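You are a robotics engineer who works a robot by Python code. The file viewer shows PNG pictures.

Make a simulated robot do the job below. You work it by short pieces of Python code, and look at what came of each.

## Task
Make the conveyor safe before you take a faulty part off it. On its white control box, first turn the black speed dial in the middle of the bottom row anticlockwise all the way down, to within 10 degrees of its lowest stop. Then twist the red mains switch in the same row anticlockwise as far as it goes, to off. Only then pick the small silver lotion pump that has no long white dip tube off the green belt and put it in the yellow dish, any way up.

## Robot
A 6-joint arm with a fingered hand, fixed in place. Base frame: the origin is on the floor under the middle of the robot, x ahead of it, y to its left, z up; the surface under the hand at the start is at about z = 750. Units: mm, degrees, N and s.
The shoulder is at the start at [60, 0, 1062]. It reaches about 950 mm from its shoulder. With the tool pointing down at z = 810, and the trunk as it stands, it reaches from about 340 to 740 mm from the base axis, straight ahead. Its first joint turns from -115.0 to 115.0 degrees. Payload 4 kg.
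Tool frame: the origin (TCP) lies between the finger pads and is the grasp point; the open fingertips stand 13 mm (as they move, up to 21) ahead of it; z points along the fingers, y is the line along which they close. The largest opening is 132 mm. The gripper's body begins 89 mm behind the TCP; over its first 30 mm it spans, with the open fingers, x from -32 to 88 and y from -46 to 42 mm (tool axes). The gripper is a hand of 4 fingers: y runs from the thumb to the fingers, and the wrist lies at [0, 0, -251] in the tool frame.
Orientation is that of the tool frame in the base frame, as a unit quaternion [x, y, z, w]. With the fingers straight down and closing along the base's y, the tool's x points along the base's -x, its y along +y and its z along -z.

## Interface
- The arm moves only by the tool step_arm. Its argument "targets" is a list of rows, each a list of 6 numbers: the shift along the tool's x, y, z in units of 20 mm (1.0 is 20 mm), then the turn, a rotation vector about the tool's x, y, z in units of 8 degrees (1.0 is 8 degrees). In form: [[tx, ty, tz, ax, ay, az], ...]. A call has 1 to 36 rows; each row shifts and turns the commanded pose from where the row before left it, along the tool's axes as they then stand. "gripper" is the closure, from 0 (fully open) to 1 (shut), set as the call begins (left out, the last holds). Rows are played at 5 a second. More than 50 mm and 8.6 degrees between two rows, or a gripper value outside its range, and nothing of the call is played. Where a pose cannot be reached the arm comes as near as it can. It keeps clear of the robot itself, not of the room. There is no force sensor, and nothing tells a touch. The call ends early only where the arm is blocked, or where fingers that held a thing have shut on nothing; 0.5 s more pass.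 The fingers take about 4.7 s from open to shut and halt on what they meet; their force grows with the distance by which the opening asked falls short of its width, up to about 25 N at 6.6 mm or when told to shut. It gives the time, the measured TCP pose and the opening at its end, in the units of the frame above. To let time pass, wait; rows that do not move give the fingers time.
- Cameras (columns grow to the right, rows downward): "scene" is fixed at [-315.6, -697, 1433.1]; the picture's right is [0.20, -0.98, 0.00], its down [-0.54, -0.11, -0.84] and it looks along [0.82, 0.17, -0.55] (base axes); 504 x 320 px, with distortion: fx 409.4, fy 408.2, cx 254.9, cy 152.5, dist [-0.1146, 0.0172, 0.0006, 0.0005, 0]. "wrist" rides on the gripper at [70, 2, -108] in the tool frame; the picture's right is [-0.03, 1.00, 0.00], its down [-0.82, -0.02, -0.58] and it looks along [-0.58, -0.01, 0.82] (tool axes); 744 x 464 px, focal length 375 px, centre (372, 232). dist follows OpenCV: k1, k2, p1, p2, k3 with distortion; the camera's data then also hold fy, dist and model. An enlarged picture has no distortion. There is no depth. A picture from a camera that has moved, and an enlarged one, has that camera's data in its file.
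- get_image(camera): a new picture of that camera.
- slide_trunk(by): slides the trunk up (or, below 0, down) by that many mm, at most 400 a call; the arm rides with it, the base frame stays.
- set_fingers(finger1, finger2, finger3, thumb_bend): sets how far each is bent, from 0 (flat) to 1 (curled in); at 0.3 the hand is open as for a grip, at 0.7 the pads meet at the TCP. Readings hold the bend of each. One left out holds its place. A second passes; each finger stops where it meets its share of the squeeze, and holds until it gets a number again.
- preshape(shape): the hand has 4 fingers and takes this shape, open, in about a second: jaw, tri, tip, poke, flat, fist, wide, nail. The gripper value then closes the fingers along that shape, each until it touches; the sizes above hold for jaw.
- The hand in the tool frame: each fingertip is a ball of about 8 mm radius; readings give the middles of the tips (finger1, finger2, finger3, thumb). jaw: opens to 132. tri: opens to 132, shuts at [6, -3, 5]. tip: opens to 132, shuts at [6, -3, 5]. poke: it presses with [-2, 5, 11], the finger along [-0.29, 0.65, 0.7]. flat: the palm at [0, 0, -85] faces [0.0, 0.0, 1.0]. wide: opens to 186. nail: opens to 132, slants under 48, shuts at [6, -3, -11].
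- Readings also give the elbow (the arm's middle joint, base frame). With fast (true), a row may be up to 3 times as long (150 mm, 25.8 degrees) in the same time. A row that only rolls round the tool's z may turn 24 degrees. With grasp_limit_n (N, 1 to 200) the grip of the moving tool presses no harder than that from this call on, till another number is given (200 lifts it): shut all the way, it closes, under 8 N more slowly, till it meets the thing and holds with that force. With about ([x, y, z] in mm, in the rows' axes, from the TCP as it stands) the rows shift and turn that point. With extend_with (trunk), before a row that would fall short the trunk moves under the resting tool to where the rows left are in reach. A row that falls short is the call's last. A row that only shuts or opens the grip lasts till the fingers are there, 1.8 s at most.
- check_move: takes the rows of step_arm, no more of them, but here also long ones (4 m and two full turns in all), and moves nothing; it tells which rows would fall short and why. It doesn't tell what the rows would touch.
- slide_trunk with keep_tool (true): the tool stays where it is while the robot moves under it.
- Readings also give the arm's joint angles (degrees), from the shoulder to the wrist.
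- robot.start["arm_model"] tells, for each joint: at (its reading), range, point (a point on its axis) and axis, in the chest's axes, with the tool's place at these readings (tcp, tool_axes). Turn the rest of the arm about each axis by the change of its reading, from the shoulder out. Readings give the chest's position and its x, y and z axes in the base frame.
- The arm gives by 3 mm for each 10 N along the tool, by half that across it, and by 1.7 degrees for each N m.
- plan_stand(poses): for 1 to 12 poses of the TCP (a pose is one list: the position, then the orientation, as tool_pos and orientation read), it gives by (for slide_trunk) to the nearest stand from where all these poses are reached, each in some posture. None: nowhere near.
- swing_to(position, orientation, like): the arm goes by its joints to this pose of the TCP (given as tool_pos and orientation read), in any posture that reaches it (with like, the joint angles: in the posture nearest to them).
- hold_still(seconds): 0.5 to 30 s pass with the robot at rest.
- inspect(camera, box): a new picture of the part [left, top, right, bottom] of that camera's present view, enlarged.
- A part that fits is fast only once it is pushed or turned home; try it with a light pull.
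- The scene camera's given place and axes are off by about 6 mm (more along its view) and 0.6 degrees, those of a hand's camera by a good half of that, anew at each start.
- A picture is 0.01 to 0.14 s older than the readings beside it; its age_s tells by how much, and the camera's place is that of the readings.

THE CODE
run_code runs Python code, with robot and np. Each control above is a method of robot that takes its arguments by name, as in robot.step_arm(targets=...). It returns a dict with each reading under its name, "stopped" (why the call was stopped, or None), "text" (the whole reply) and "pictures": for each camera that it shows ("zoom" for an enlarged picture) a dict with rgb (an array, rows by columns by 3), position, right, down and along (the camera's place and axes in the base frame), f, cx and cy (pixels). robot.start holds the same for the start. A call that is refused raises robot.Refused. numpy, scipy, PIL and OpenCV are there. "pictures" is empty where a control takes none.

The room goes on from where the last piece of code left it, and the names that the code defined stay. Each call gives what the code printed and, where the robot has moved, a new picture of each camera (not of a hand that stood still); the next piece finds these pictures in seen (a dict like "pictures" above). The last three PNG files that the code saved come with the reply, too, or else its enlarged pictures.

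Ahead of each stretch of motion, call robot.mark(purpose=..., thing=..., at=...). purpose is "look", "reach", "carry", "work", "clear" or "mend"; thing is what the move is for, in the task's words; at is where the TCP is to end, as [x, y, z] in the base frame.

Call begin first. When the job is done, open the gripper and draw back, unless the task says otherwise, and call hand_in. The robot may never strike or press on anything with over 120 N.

Request:
begin()

```text
The code runs in /workdir/runs/start0.
t: 0.0
tool_pos: [185.9, -445.0, 1157.8]
orientation: [-0.001, 1.0, 0.0, 0.001]
gripper_width: 132.0
shape: jaw
bend: [0.3, 0.3, 0.3, 0.3]
fingertips: [[17.4, 73.9, 5.0], [-18.2, 74.4, 4.8], [-17.7, -74.1, 4.2], [18.8, -73.4, 4.9]]
joint angles: [74.2, 18.8, 0.0, 80.0, 0.0, 81.2, -164.2]
elbow: [102.6, -156.1, 1419.4]
trunk travel left (down, up): [-769.0, 221.0]
chest position: [0.1, -1.0, 1060.8]
chest axes: [[1.0, -0.0002, 0.0], [0.0002, 1.0, 0.0], [0.0, 0.0, 1.0]]
at 0 s; pictures: scene, wrist
```

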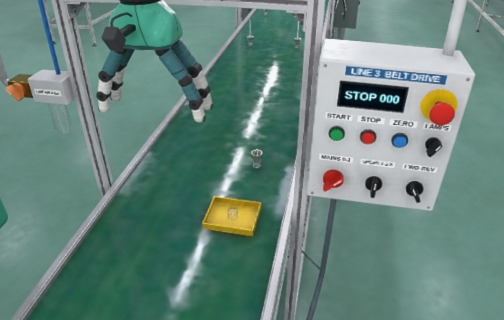

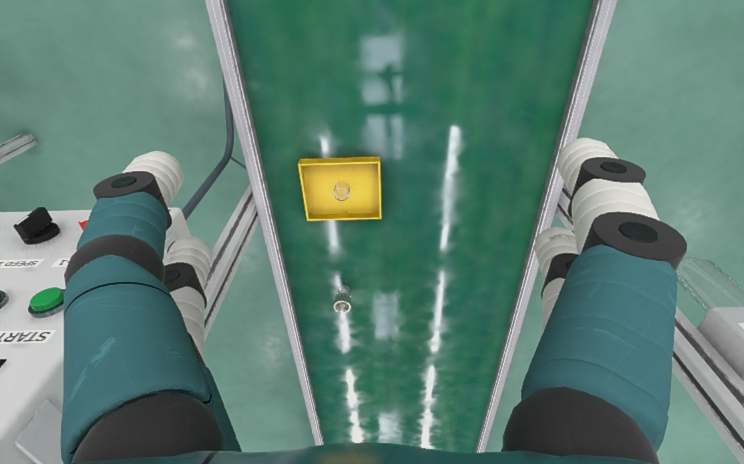

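```python
import json
print(robot.start.keys())
print(robot.start['arm_model'])
for k,v in robot.start['pictures'].items():
    print(k,{a:(b if a!='rgb' else b.shape) for a,b in v.items()})
r=robot.inspect(camera='scene',box=[300,30,490,220])
z1=r['pictures']['zoom']
print({a:(b if a!='rgb' else b.shape) for a,b in z1.items()})
r=robot.inspect(camera='scene',box=[310,145,440,215])
z2=r['pictures']['zoom']
print({a:(b if a!='rgb' else b.shape) for a,b in z2.items()})
r=robot.inspect(camera='scene',box=[190,135,290,245])
z3=r['pictures']['zoom']
print({a:(b if a!='rgb' else b.shape) for a,b in z3.items()})
```

```text
dict_keys(['stopped', 'text', 't', 'tool_pos', 'orientation', 'gripper_width', 'shape', 'bend', 'fingertips', 'joint angles', 'elbow', 'trunk travel left (down, up)', 'chest position', 'chest axes', 'pictures', 'arm_model'])
{'at': [74.23, 18.84, 0.0, 79.99, 0.0, 81.16, -164.22], 'range': [[-112.0, 112.0], [-18.0, 155.0], [0.0, 0.0], [2.0, 147.0], [-164.0, 164.0], [-115.0, 115.0], [-172.0, 172.0]], 'point': [[60.0, 0.0, -100.0], [60.0, 0.0, 0.0], [70.3, -36.3, 110.7], [103.8, -155.1, 356.9], [131.2, -251.9, 379.0], [186.0, -446.0, 347.7], [186.0, -446.0, 277.7]], 'axis': [[0.0, 0.0, -1.0], [0.9624, 0.2718, 0.0], [0.0, 0.0, 0.0], [0.9624, 0.2718, 0.0], [0.2686, -0.9509, -0.1536], [0.9624, 0.2718, -0.0001], [0.0, -0.0001, -1.0]], 'slides': [False, False, False, False, False, False, False], 'tcp': [186.0, -446.0, 96.3], 'tool_axes': [[-1.0, 0.0002, 0.0], [0.0002, 1.0, -0.0001], [0.0, -0.0001, -1.0]]}
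scene {'position': array([-315.6, -697. , 1433.1]), 'right': array([ 0.1976, -0.9803,  0.    ]), 'down': array([-0.5379, -0.1084, -0.836 ]), 'along': array([ 0.8195,  0.1652, -0.5487]), 'f': 409.4, 'cx': 254.9, 'cy': 152.5, 'fy': 408.2, 'dist': array([-0.1146,  0.0172,  0.0006,  0.0005,  0.    ]), 'model': 'radial', 'age_s': 0.116, 'rgb': (320, 504, 3)}
wrist {'position': array([ 116.1, -444.3, 1266.3]), 'right': array([ 0.0247,  0.9997, -0.0011]), 'down': array([ 0.8167, -0.0195,  0.5768]), 'along': array([ 0.5766, -0.0151, -0.8169]), 'f': 375.1, 'cx': 372.0, 'cy': 232.0, 'age_s': 0.093, 'rgb': (464, 744, 3)}
{'position': array([-315.6, -697. , 1433.1]), 'right': array([ 0.1976, -0.9803,  0.    ]), 'down': array([-0.5379, -0.1084, -0.836 ]), 'along': array([ 0.8195,  0.1652, -0.5487]), 'f': 653.4, 'cx': 45.5, 'cy': 206.3, 'age_s': 0.116, 'rgb': (319, 504, 3)}
{'position': array([-315.6, -697. , 1433.1]), 'right': array([ 0.1976, -0.9803,  0.    ]), 'down': array([-0.5379, -0.1084, -0.836 ]), 'along': array([ 0.8195,  0.1652, -0.5487]), 'f': 1530.7, 'cx': -206.4, 'cy': 53.7, 'age_s': 0.116, 'rgb': (319, 504, 3)}
{'position': array([-315.6, -697. , 1433.1]), 'right': array([ 0.1976, -0.9803,  0.    ]), 'down': array([-0.5379, -0.1084, -0.836 ]), 'along': array([ 0.8195,  0.1652, -0.5487]), 'f': 1174.8, 'cx': 295.0, 'cy': 50.5, 'age_s': 0.116, 'rgb': (319, 504, 3)}
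at 0 s; pictures: 002_zoom.png, 003_zoom.png, 004_zoom.png
```

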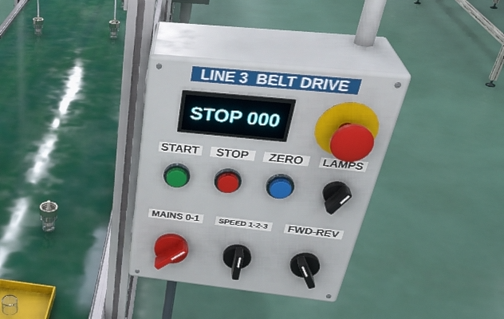

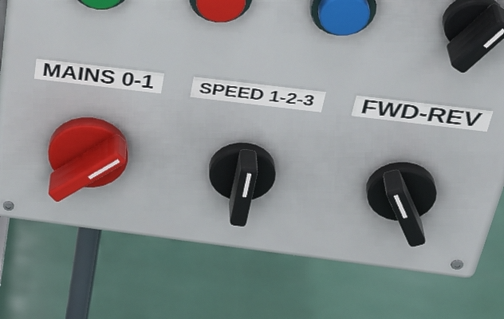

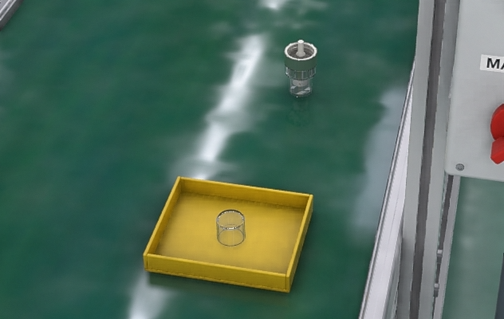

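```python
from PIL import Image
import cv2
def save(p,name,scale=2):
    im=Image.fromarray(p['rgb'].astype(np.uint8))
    im=im.resize((im.width*scale,im.height*scale),Image.LANCZOS); im.save(name)
def zoom(cam,box,name=None,scale=2):
    r=robot.inspect(camera=cam,box=box); p=r['pictures']['zoom']
    if name: save(p,name,scale)
    return p
w1=zoom('wrist',[0,190,130,350],'w1.png',1)
w2=zoom('wrist',[300,270,390,330],'w2.png',1)
s1=zoom('scene',[230,138,286,174],'s1.png',2)
for p in (w1,w2,s1): print({a:(b if a!='rgb' else b.shape) for a,b in p.items()})
```

```text
{'position': array([ 116.1, -444.3, 1266.3]), 'right': array([ 0.0247,  0.9997, -0.0011]), 'down': array([ 0.8167, -0.0195,  0.5768]), 'along': array([ 0.5766, -0.0151, -0.8169]), 'f': 1087.8, 'cx': 1078.8, 'cy': 121.8, 'age_s': 0.093, 'rgb': (464, 744, 3)}
{'position': array([ 116.1, -444.3, 1266.3]), 'right': array([ 0.0247,  0.9997, -0.0011]), 'down': array([ 0.8167, -0.0195,  0.5768]), 'along': array([ 0.5766, -0.0151, -0.8169]), 'f': 2900.9, 'cx': 580.8, 'cy': -293.9, 'age_s': 0.093, 'rgb': (464, 744, 3)}
{'position': array([-315.6, -697. , 1433.1]), 'right': array([ 0.1976, -0.9803,  0.    ]), 'down': array([-0.5379, -0.1084, -0.836 ]), 'along': array([ 0.8195,  0.1652, -0.5487]), 'f': 3619.0, 'cx': 224.5, 'cy': 128.5, 'age_s': 0.116, 'rgb': (319, 504, 3)}
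at 0 s; pictures: w1.png, w2.png, s1.png
```

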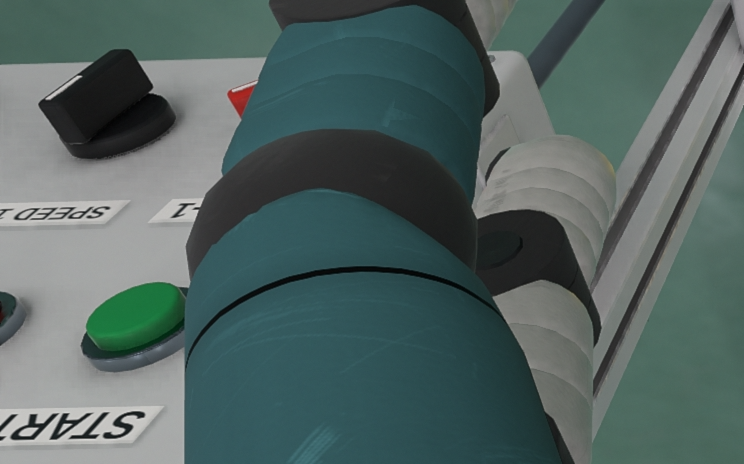

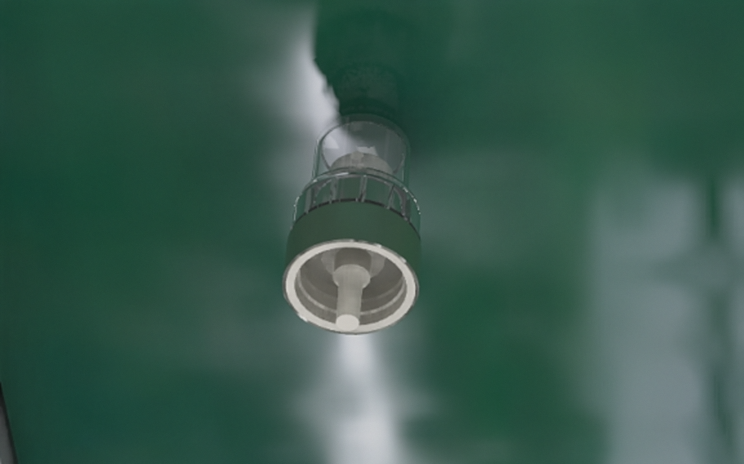

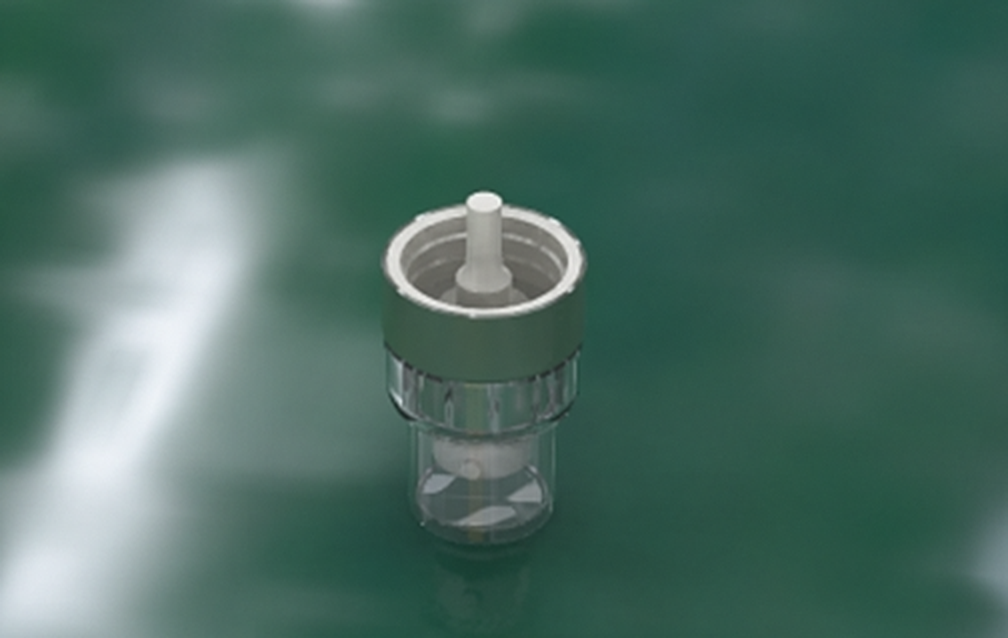

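```python
s2=zoom('scene',[225,0,325,60],'s2.png',2)
s3=zoom('scene',[352,170,396,202],'s3.png',2)
s4=zoom('scene',[311,164,355,196],'s4.png',2)
for p in (s2,s3,s4): print({a:(b if a!='rgb' else b.shape) for a,b in p.items() if a in('f','cx','cy')})
```

```text
{'f': 2025.0, 'cx': 150.5, 'cy': 776.2}
{'f': 3990.9, 'cx': -922.6, 'cy': -172.0}
{'f': 4024.5, 'cx': -520.1, 'cy': -113.6}
at 0 s; pictures: s2.png, s3.png, s4.png
```

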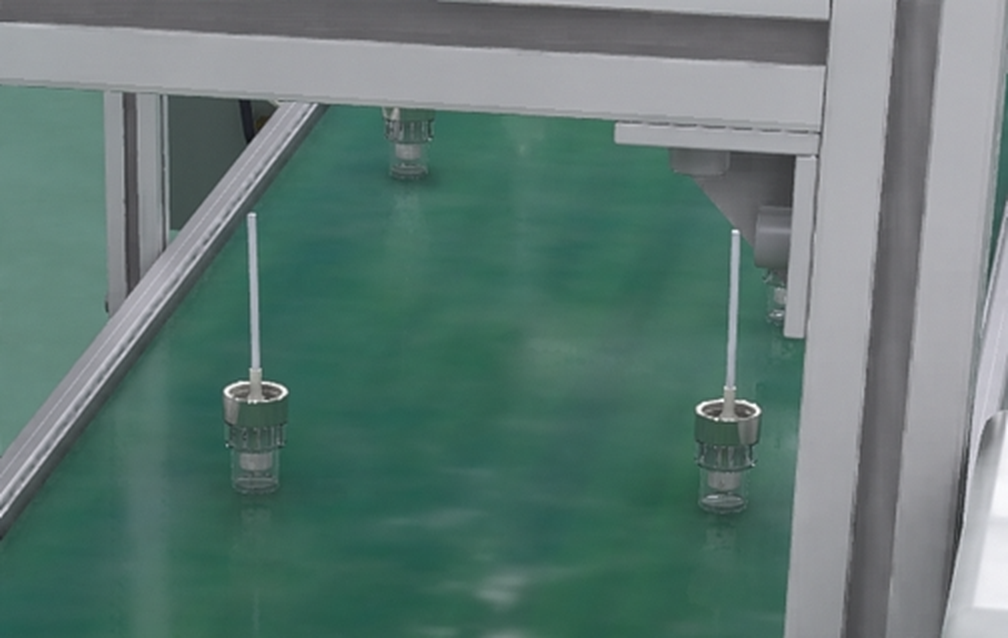

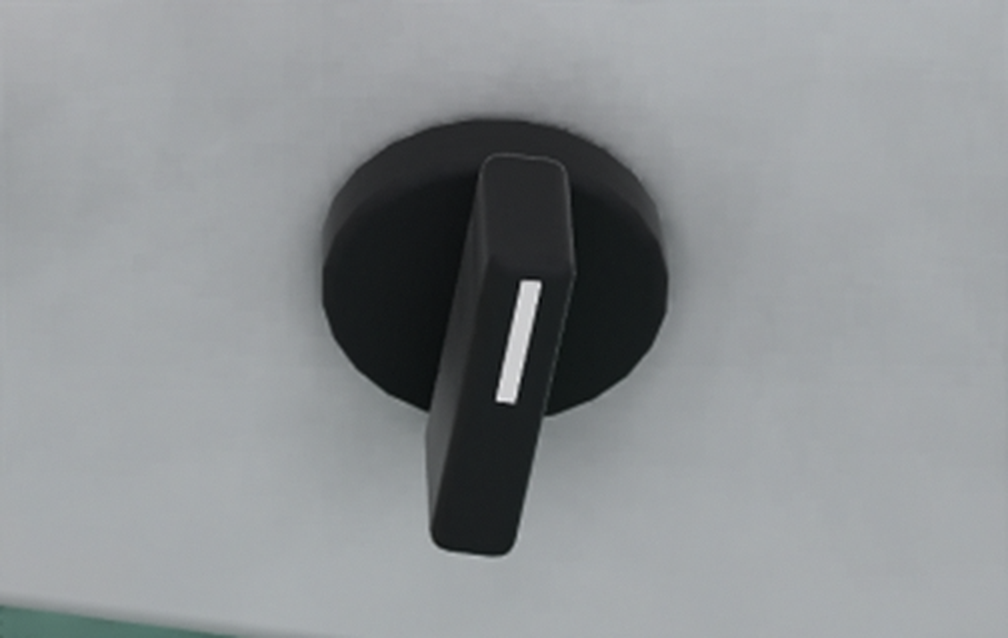

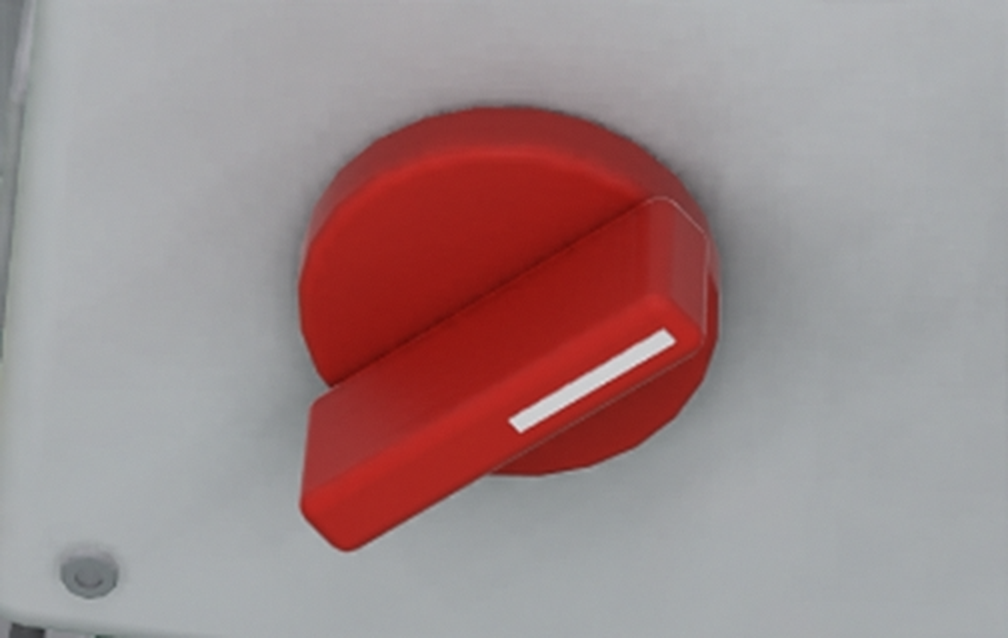

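```python
w3=zoom('wrist',[0,200,110,280],'w3.png',2)
w4=zoom('wrist',[0,275,110,355],'w4.png',2)
s5=zoom('scene',[315,105,415,175],'s5.png',3)
for p in (w3,w4,s5): print({a:(b if a!='rgb' else b.shape) for a,b in p.items() if a in('f','cx','cy')})
```

```text
{'f': 2175.7, 'cx': 2157.6, 'cy': 185.6}
{'f': 2175.7, 'cx': 2157.6, 'cy': -249.4}
{'f': 1825.6, 'cx': -246.3, 'cy': 216.7}
at 0 s; pictures: w3.png, w4.png, s5.png
```

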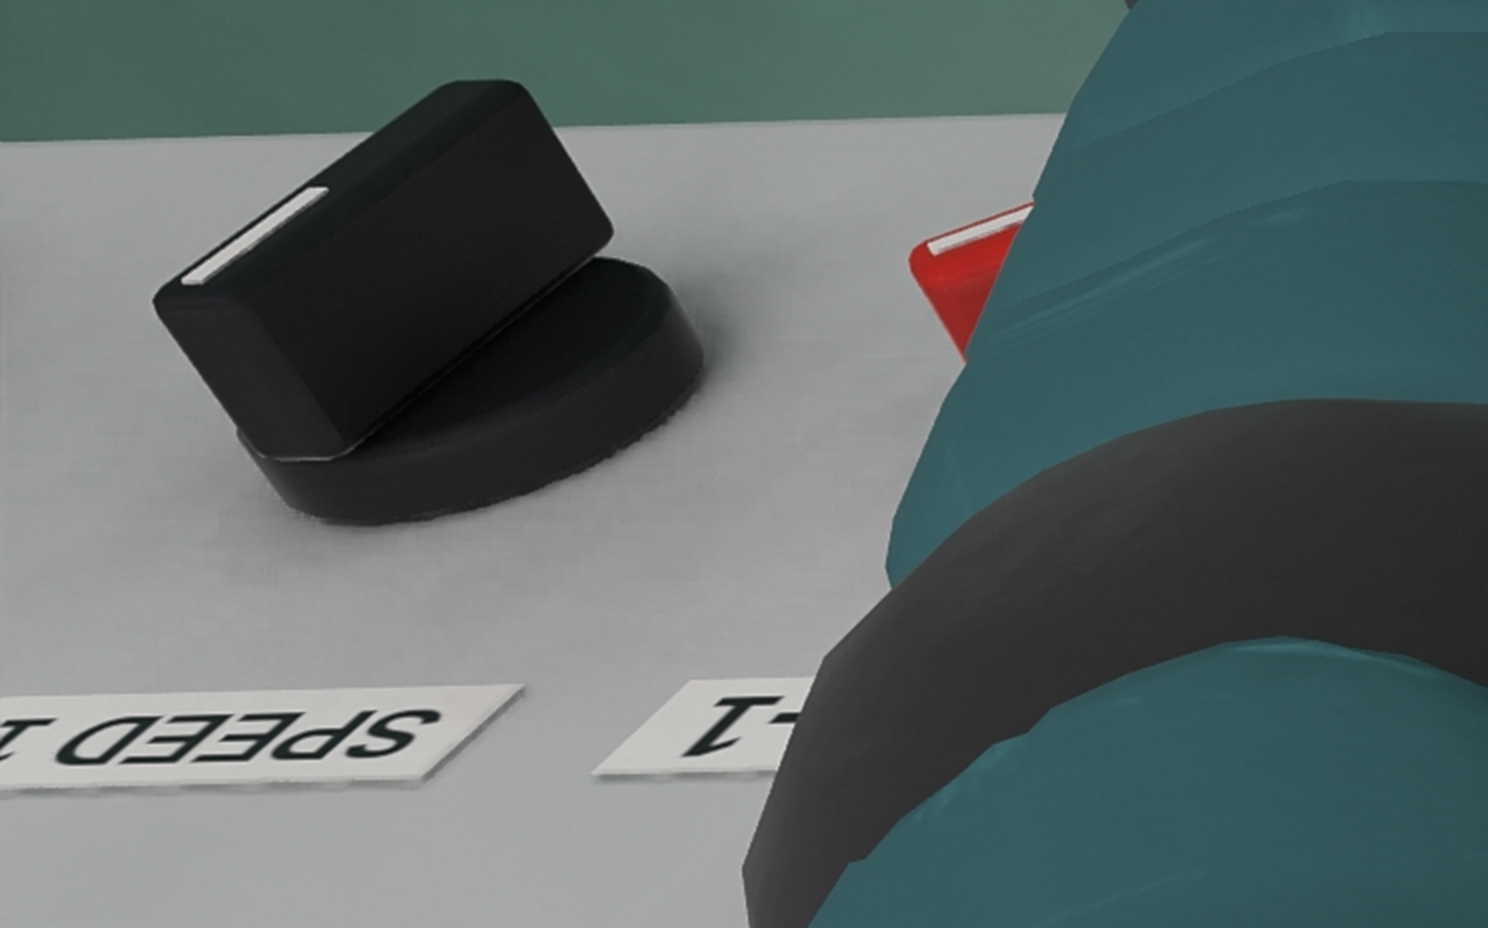

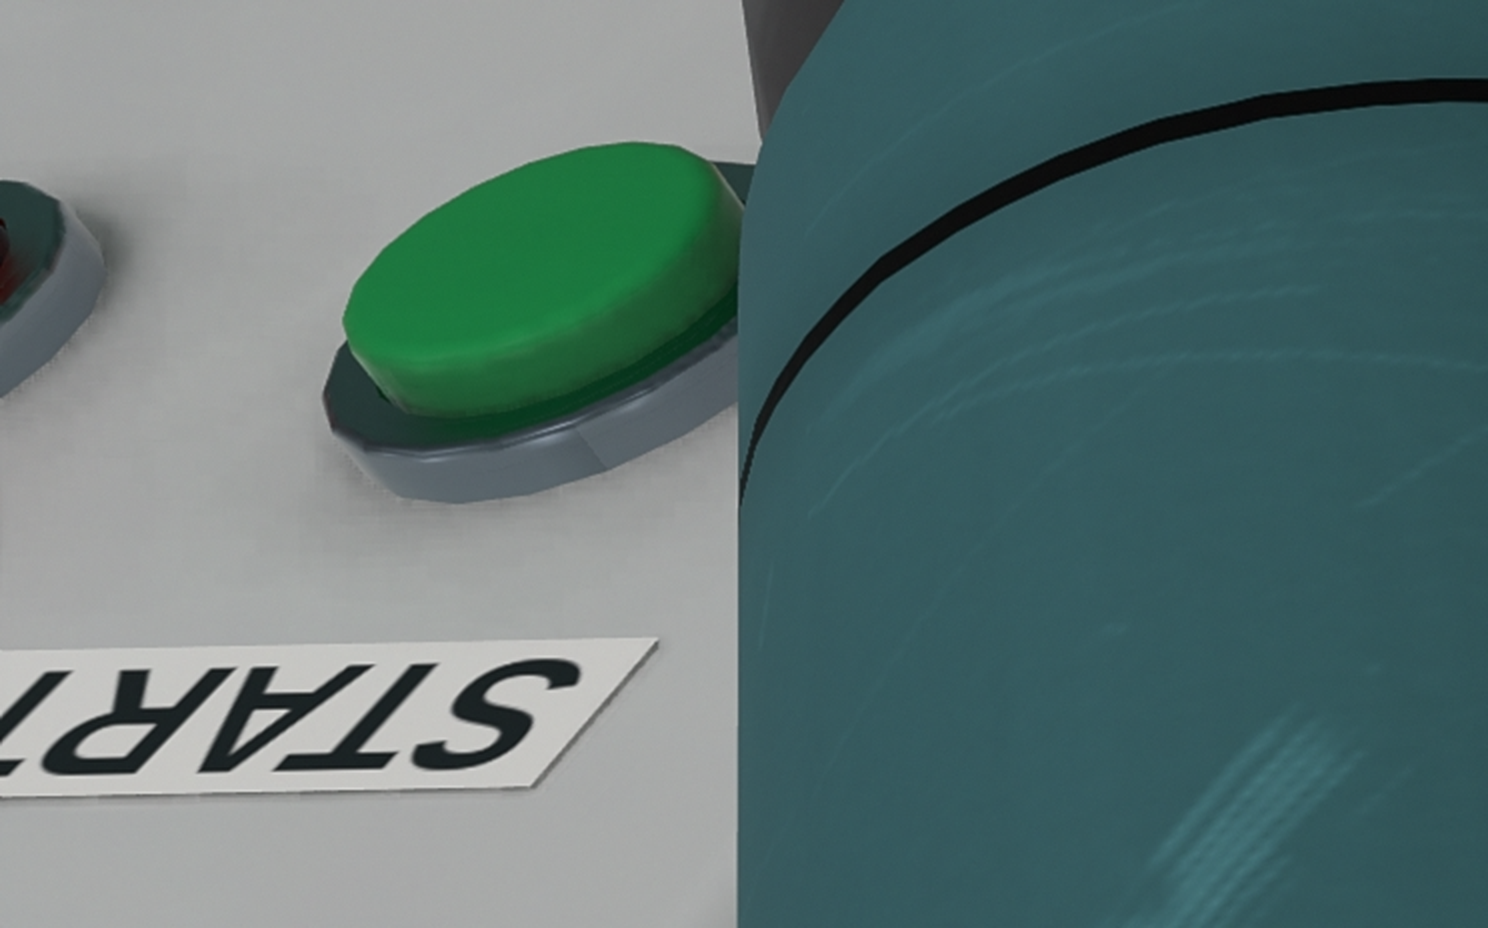

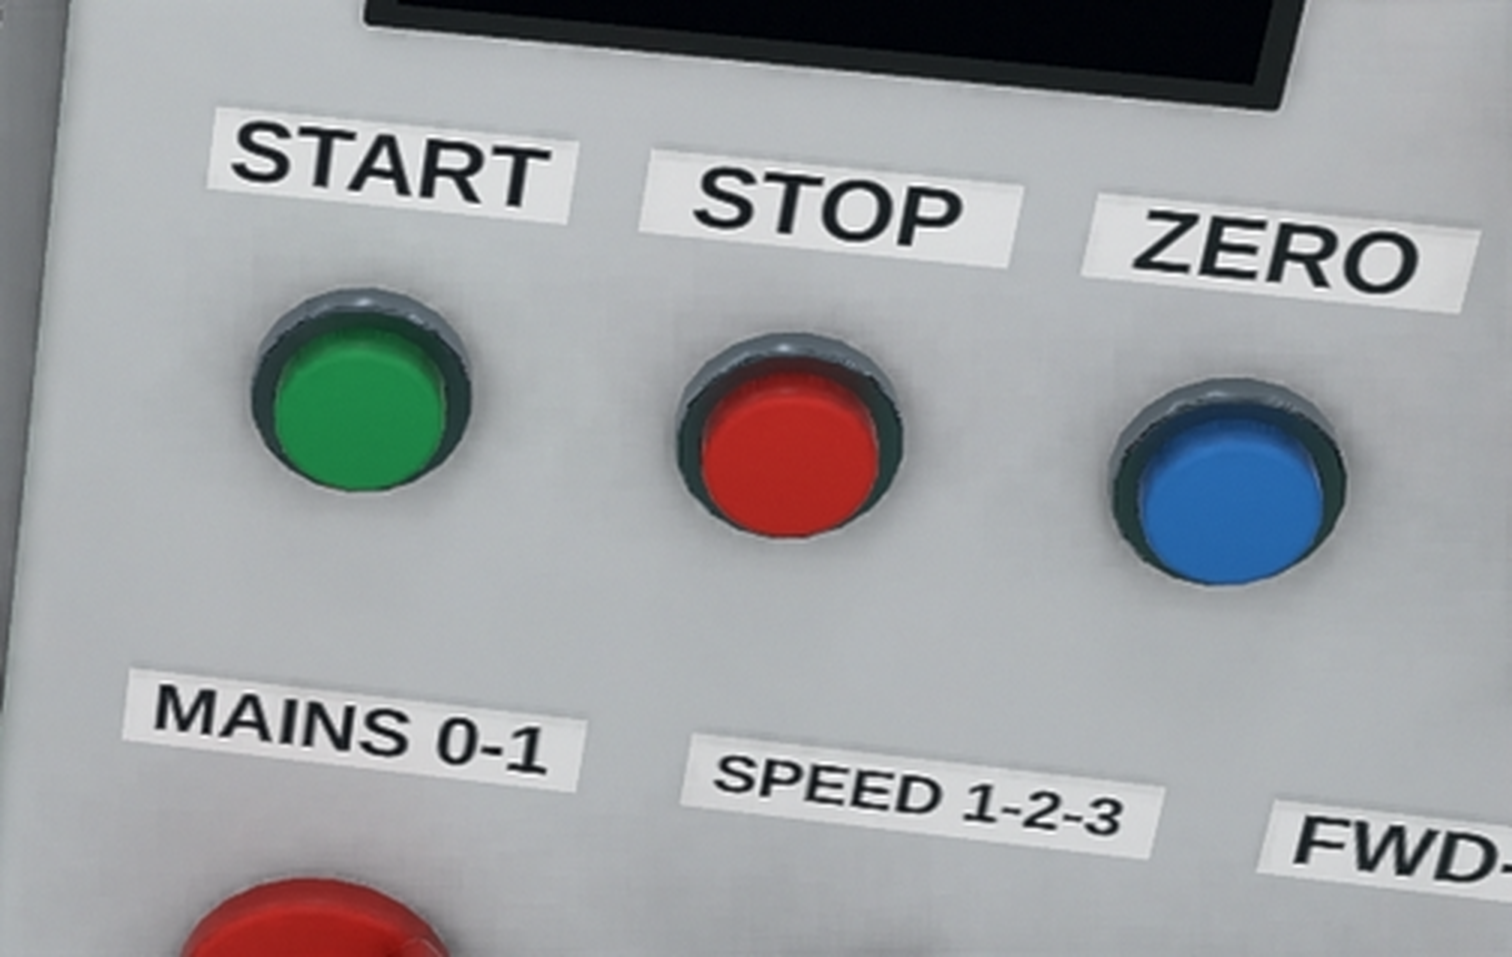

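```python
np.set_printoptions(precision=2,suppress=True)
def ray(p,u,v,s=1):
    u=u/s; v=v/s
    d=p['along']+p['right']*(u-p['cx'])/p['f']+p['down']*(v-p['cy'])/p.get('fy',p['f'])
    return np.array(p['position'],float), d/np.linalg.norm(d)
def tri(*rays):
    A=np.zeros((3,3));b=np.zeros(3)
    for o,d in rays:
        M=np.eye(3)-np.outer(d,d);A+=M;b+=M@o
    x=np.linalg.solve(A,b)
    return x,[round(float(np.linalg.norm(np.cross(x-o,d))),2) for o,d in rays]
def hit(r,n,c):
    o,d=r; n=np.array(n,float); return o+d*(c-n@o)/(n@d)
def proj(p,X,s=1):
    v=np.array(X,float)-p['position']; z=v@p['along']
    return np.array([(p['cx']+p['f']*(v@p['right'])/z)*s,(p['cy']+p.get('fy',p['f'])*(v@p['down'])/z)*s])
pts={
'START bl':(ray(w4,657,638,2),ray(s5,206,188,3)),
'START tl':(ray(w4,532,786,2),ray(s5,216,106,3)),
'SPEED bl':(ray(w3,524,685,2),ray(s5,680,804,3)),
'SPEED tl':(ray(w3,422,778,2),ray(s5,692,733,3)),
'MAINS br':(ray(w3,690,681,2),ray(s5,577,793,3)),
'MAINS tr':(ray(w3,593,774,2),ray(s5,588,720,3)),
'green':(ray(w4,528,250,2),ray(s5,360,421,3)),
'dial mark top':(ray(w3,191,283,2),ray(s3,531,281,2)),
'dial mark bot':(ray(w3,318,188,2),ray(s3,506,403,2)),
'red mark tip':(ray(w3,931,248,2),ray(s4,671,335,2)),
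'pump tip':(ray(w2,347,322,1),ray(s1,484,201,2)),
'pump rim c':(ray(w2,351,287,1),ray(s1,485,260,2)),
}
for k,v in pts.items(): print(k,*tri(*v))
```

```text
START bl [ 338.56 -691.98 1079.88] [4.81, 4.81]
START tl [ 339.09 -692.19 1091.65] [5.02, 5.02]
SPEED bl [ 339.75 -766.09  990.13] [4.16, 4.16]
SPEED tl [ 339.95 -766.1  1001.88] [4.27, 4.27]
MAINS br [ 339.49 -751.88  990.3 ] [4.13, 4.13]
MAINS tr [ 339.67 -751.79 1002.24] [4.38, 4.38]
green [ 329.47 -715.47 1052.32] [4.44, 4.44]
dial mark top [ 314.25 -797.69  966.36] [3.62, 3.62]
dial mark bot [ 313.95 -797.61  951.98] [3.55, 3.55]
red mark tip [ 312.53 -734.23  966.07] [3.75, 3.75]
pump tip [ 603.99 -512.65  821.41] [6.97, 6.97]
pump rim c [ 604.72 -512.62  810.11] [6.96, 6.96]
at 0 s; pictures: none, as the robot has not moved
```

```python
s6=zoom('scene',[85,45,225,135],'s6.png',3)
s7=zoom('scene',[0,0,504,320],'s7.png',3)
w0=robot.get_image(camera='wrist')['pictures']['wrist']; save(w0,'w0.png',2)
for p in (s6,s7): print({a:(b if a!='rgb' else b.shape) for a,b in p.items() if a in('f','cx','cy')})
from scipy.spatial.transform import Rotation as Rot
st=robot.start
R0=Rot.from_quat(st['orientation']).as_matrix(); P0=np.array(st['tool_pos'])
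for t in st['fingertips']:
    X=P0+R0@np.array(t); print(X,proj(s6,X,3),proj(w0,X,2))
```

```text
{'f': 1396.2, 'cx': 601.4, 'cy': 378.7}
{'f': 380.5, 'cx': 255.4, 'cy': 151.9}
[ 168.36 -371.13 1152.77] [252.77 711.27] [1203.32  314.73]
[ 203.96 -370.56 1153.04] [366.9  602.26] [1145.36  490.34]
[ 203.76 -519.06 1153.64] [1309.81  688.44] [365.77 506.09]
[ 167.26 -518.44 1152.86] [1228.09  811.94] [301.45 328.88]
at 0 s; pictures: s6.png, s7.png, w0.png
```

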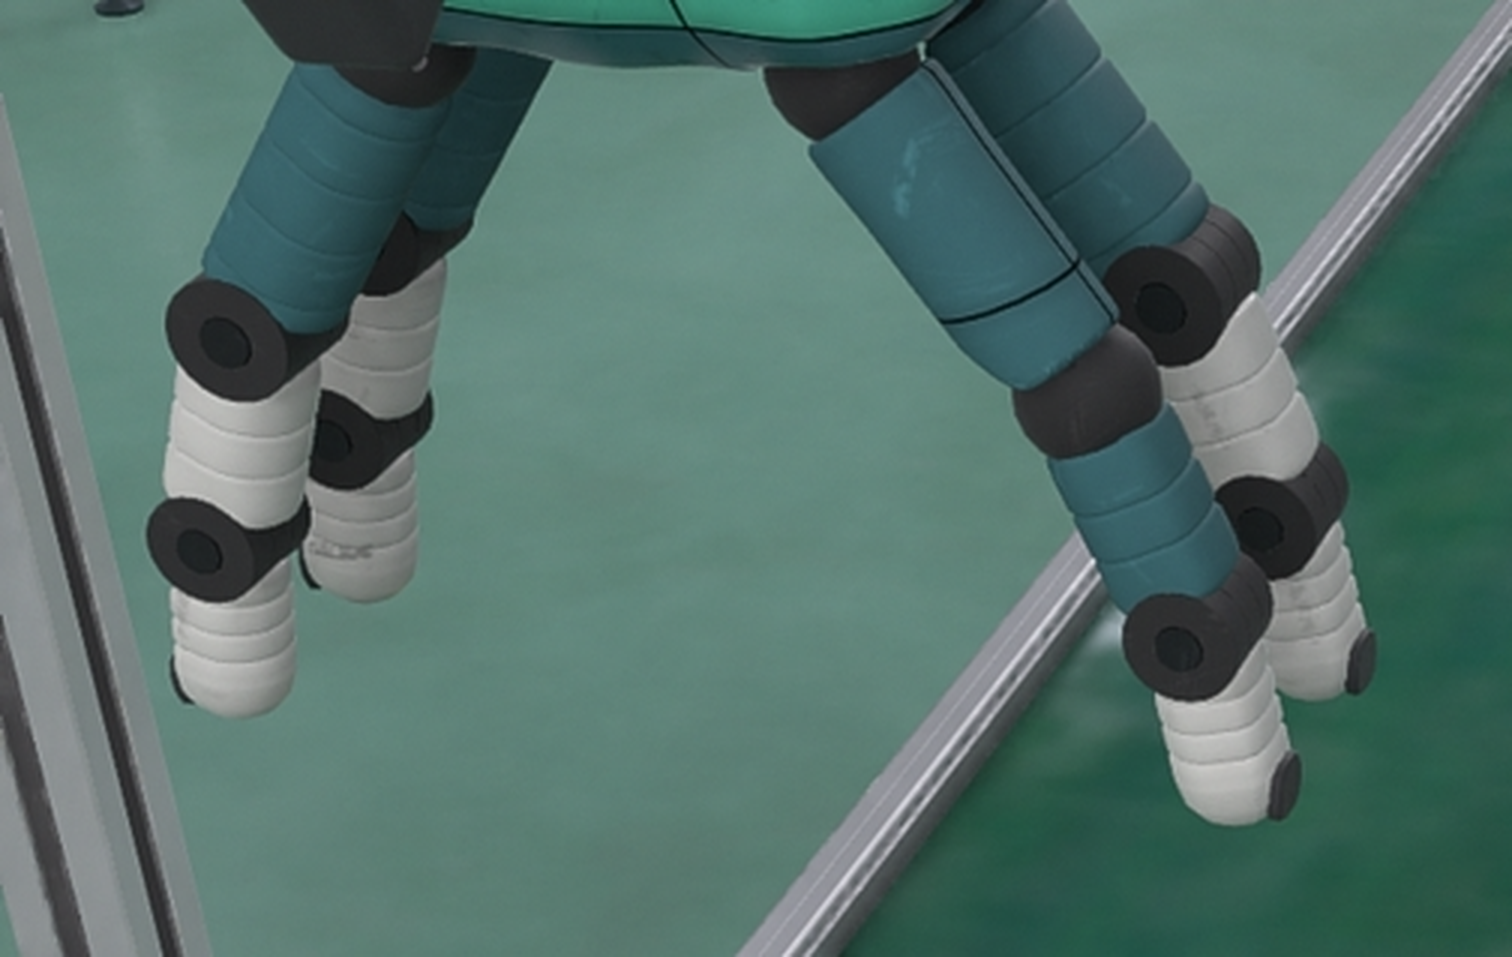

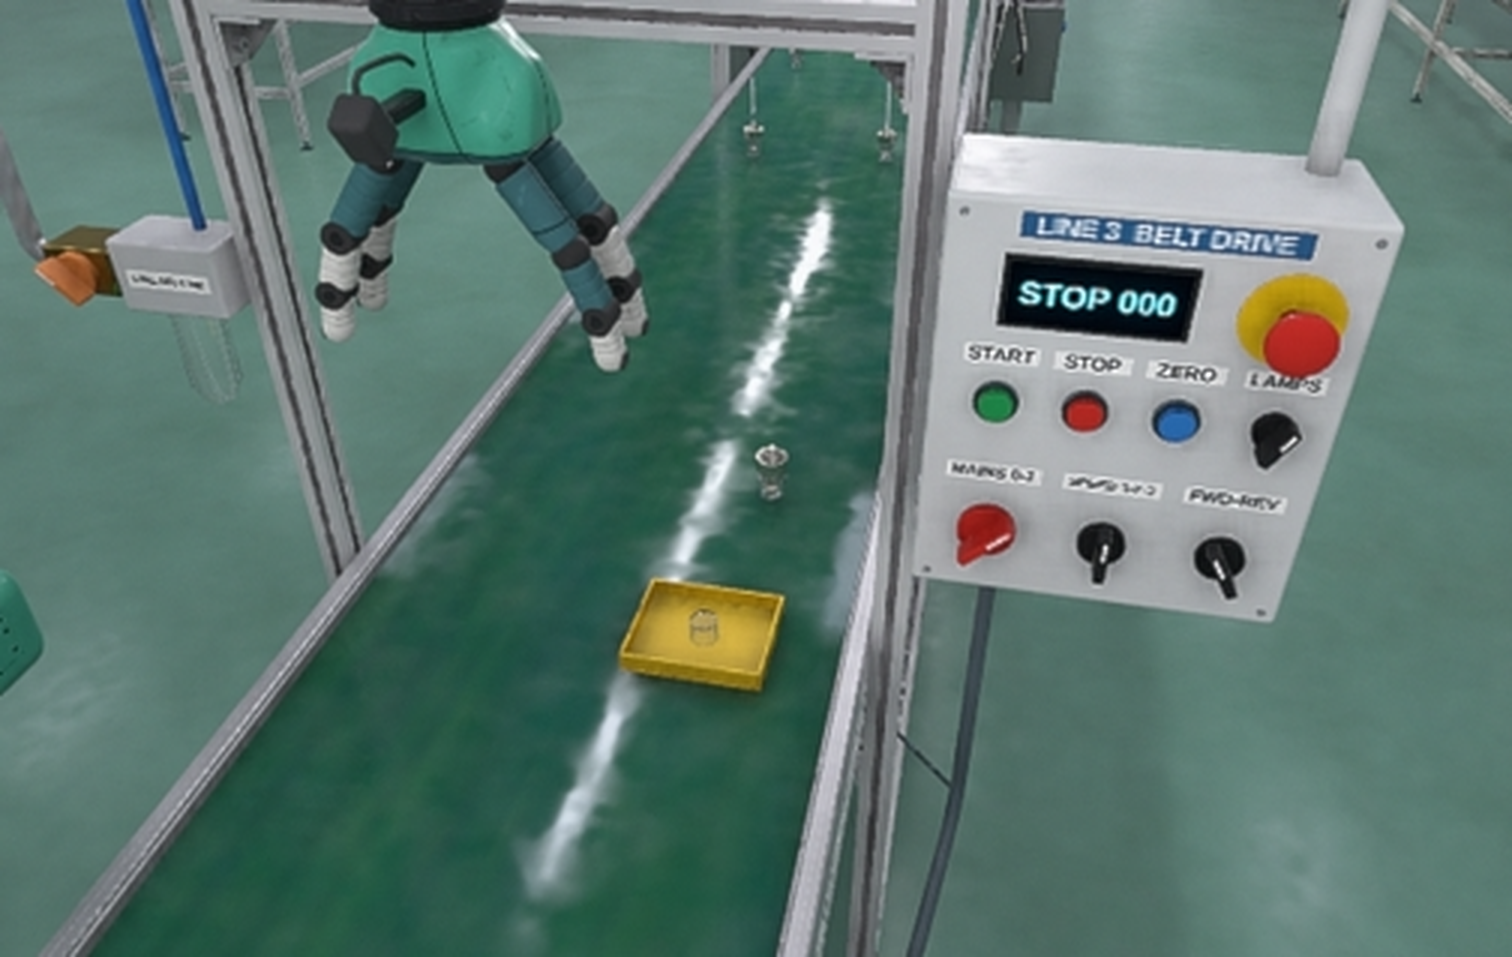

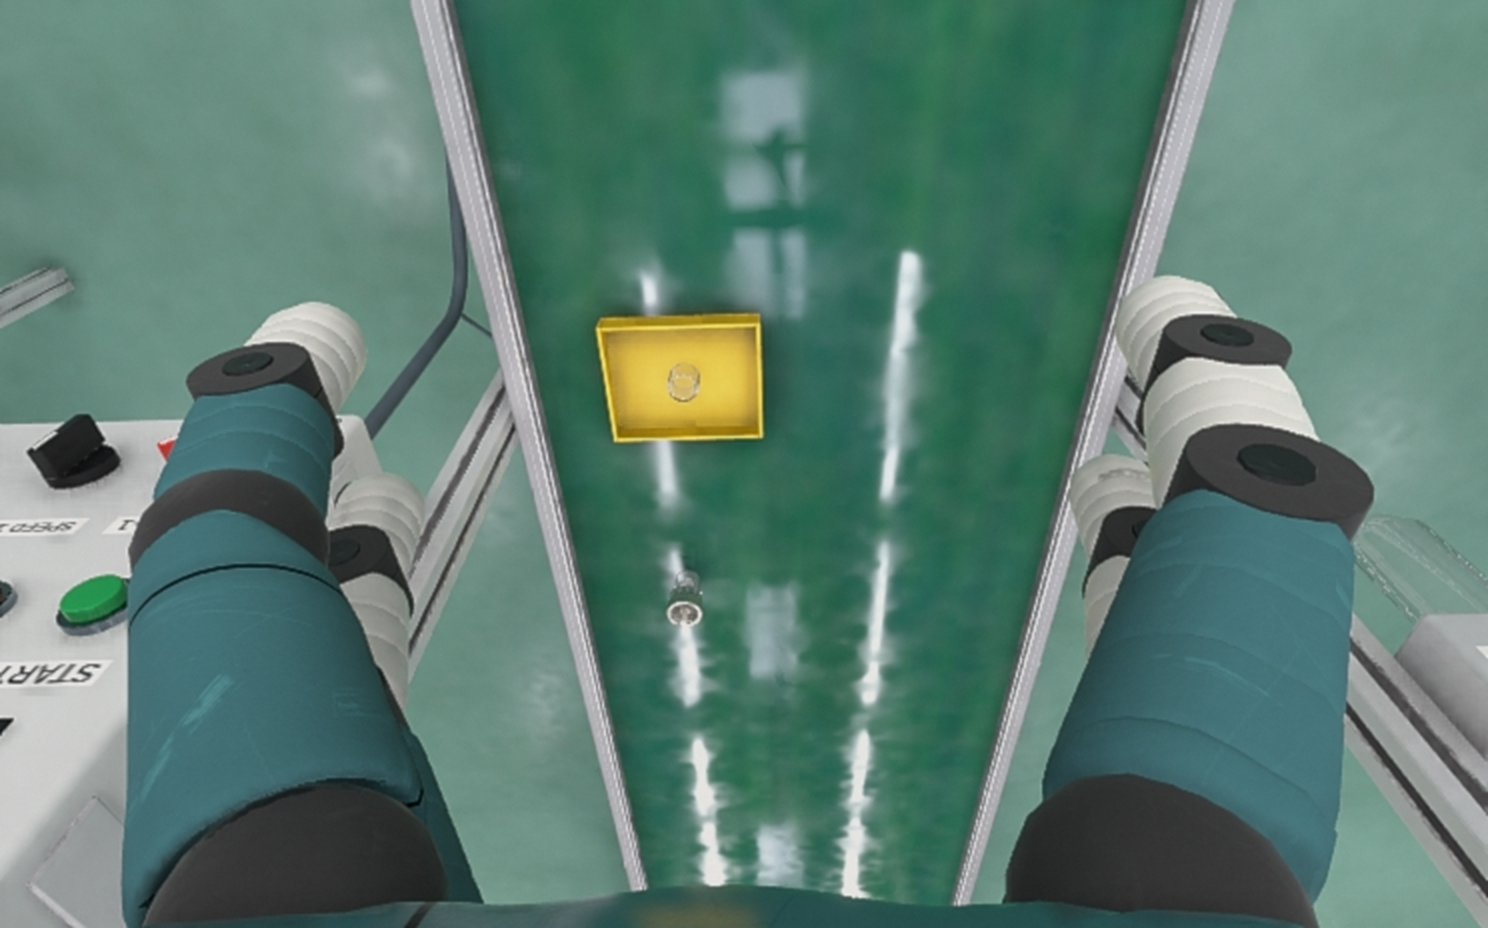

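```python
w5=zoom('wrist',[285,150,395,228],'w5.png',2)
s8=zoom('scene',[195,190,270,242],'s8.png',3)
s9=zoom('scene',[295,35,485,220],'s9.png',3)
```

```text
at 0 s; pictures: w5.png, s8.png, s9.png
```

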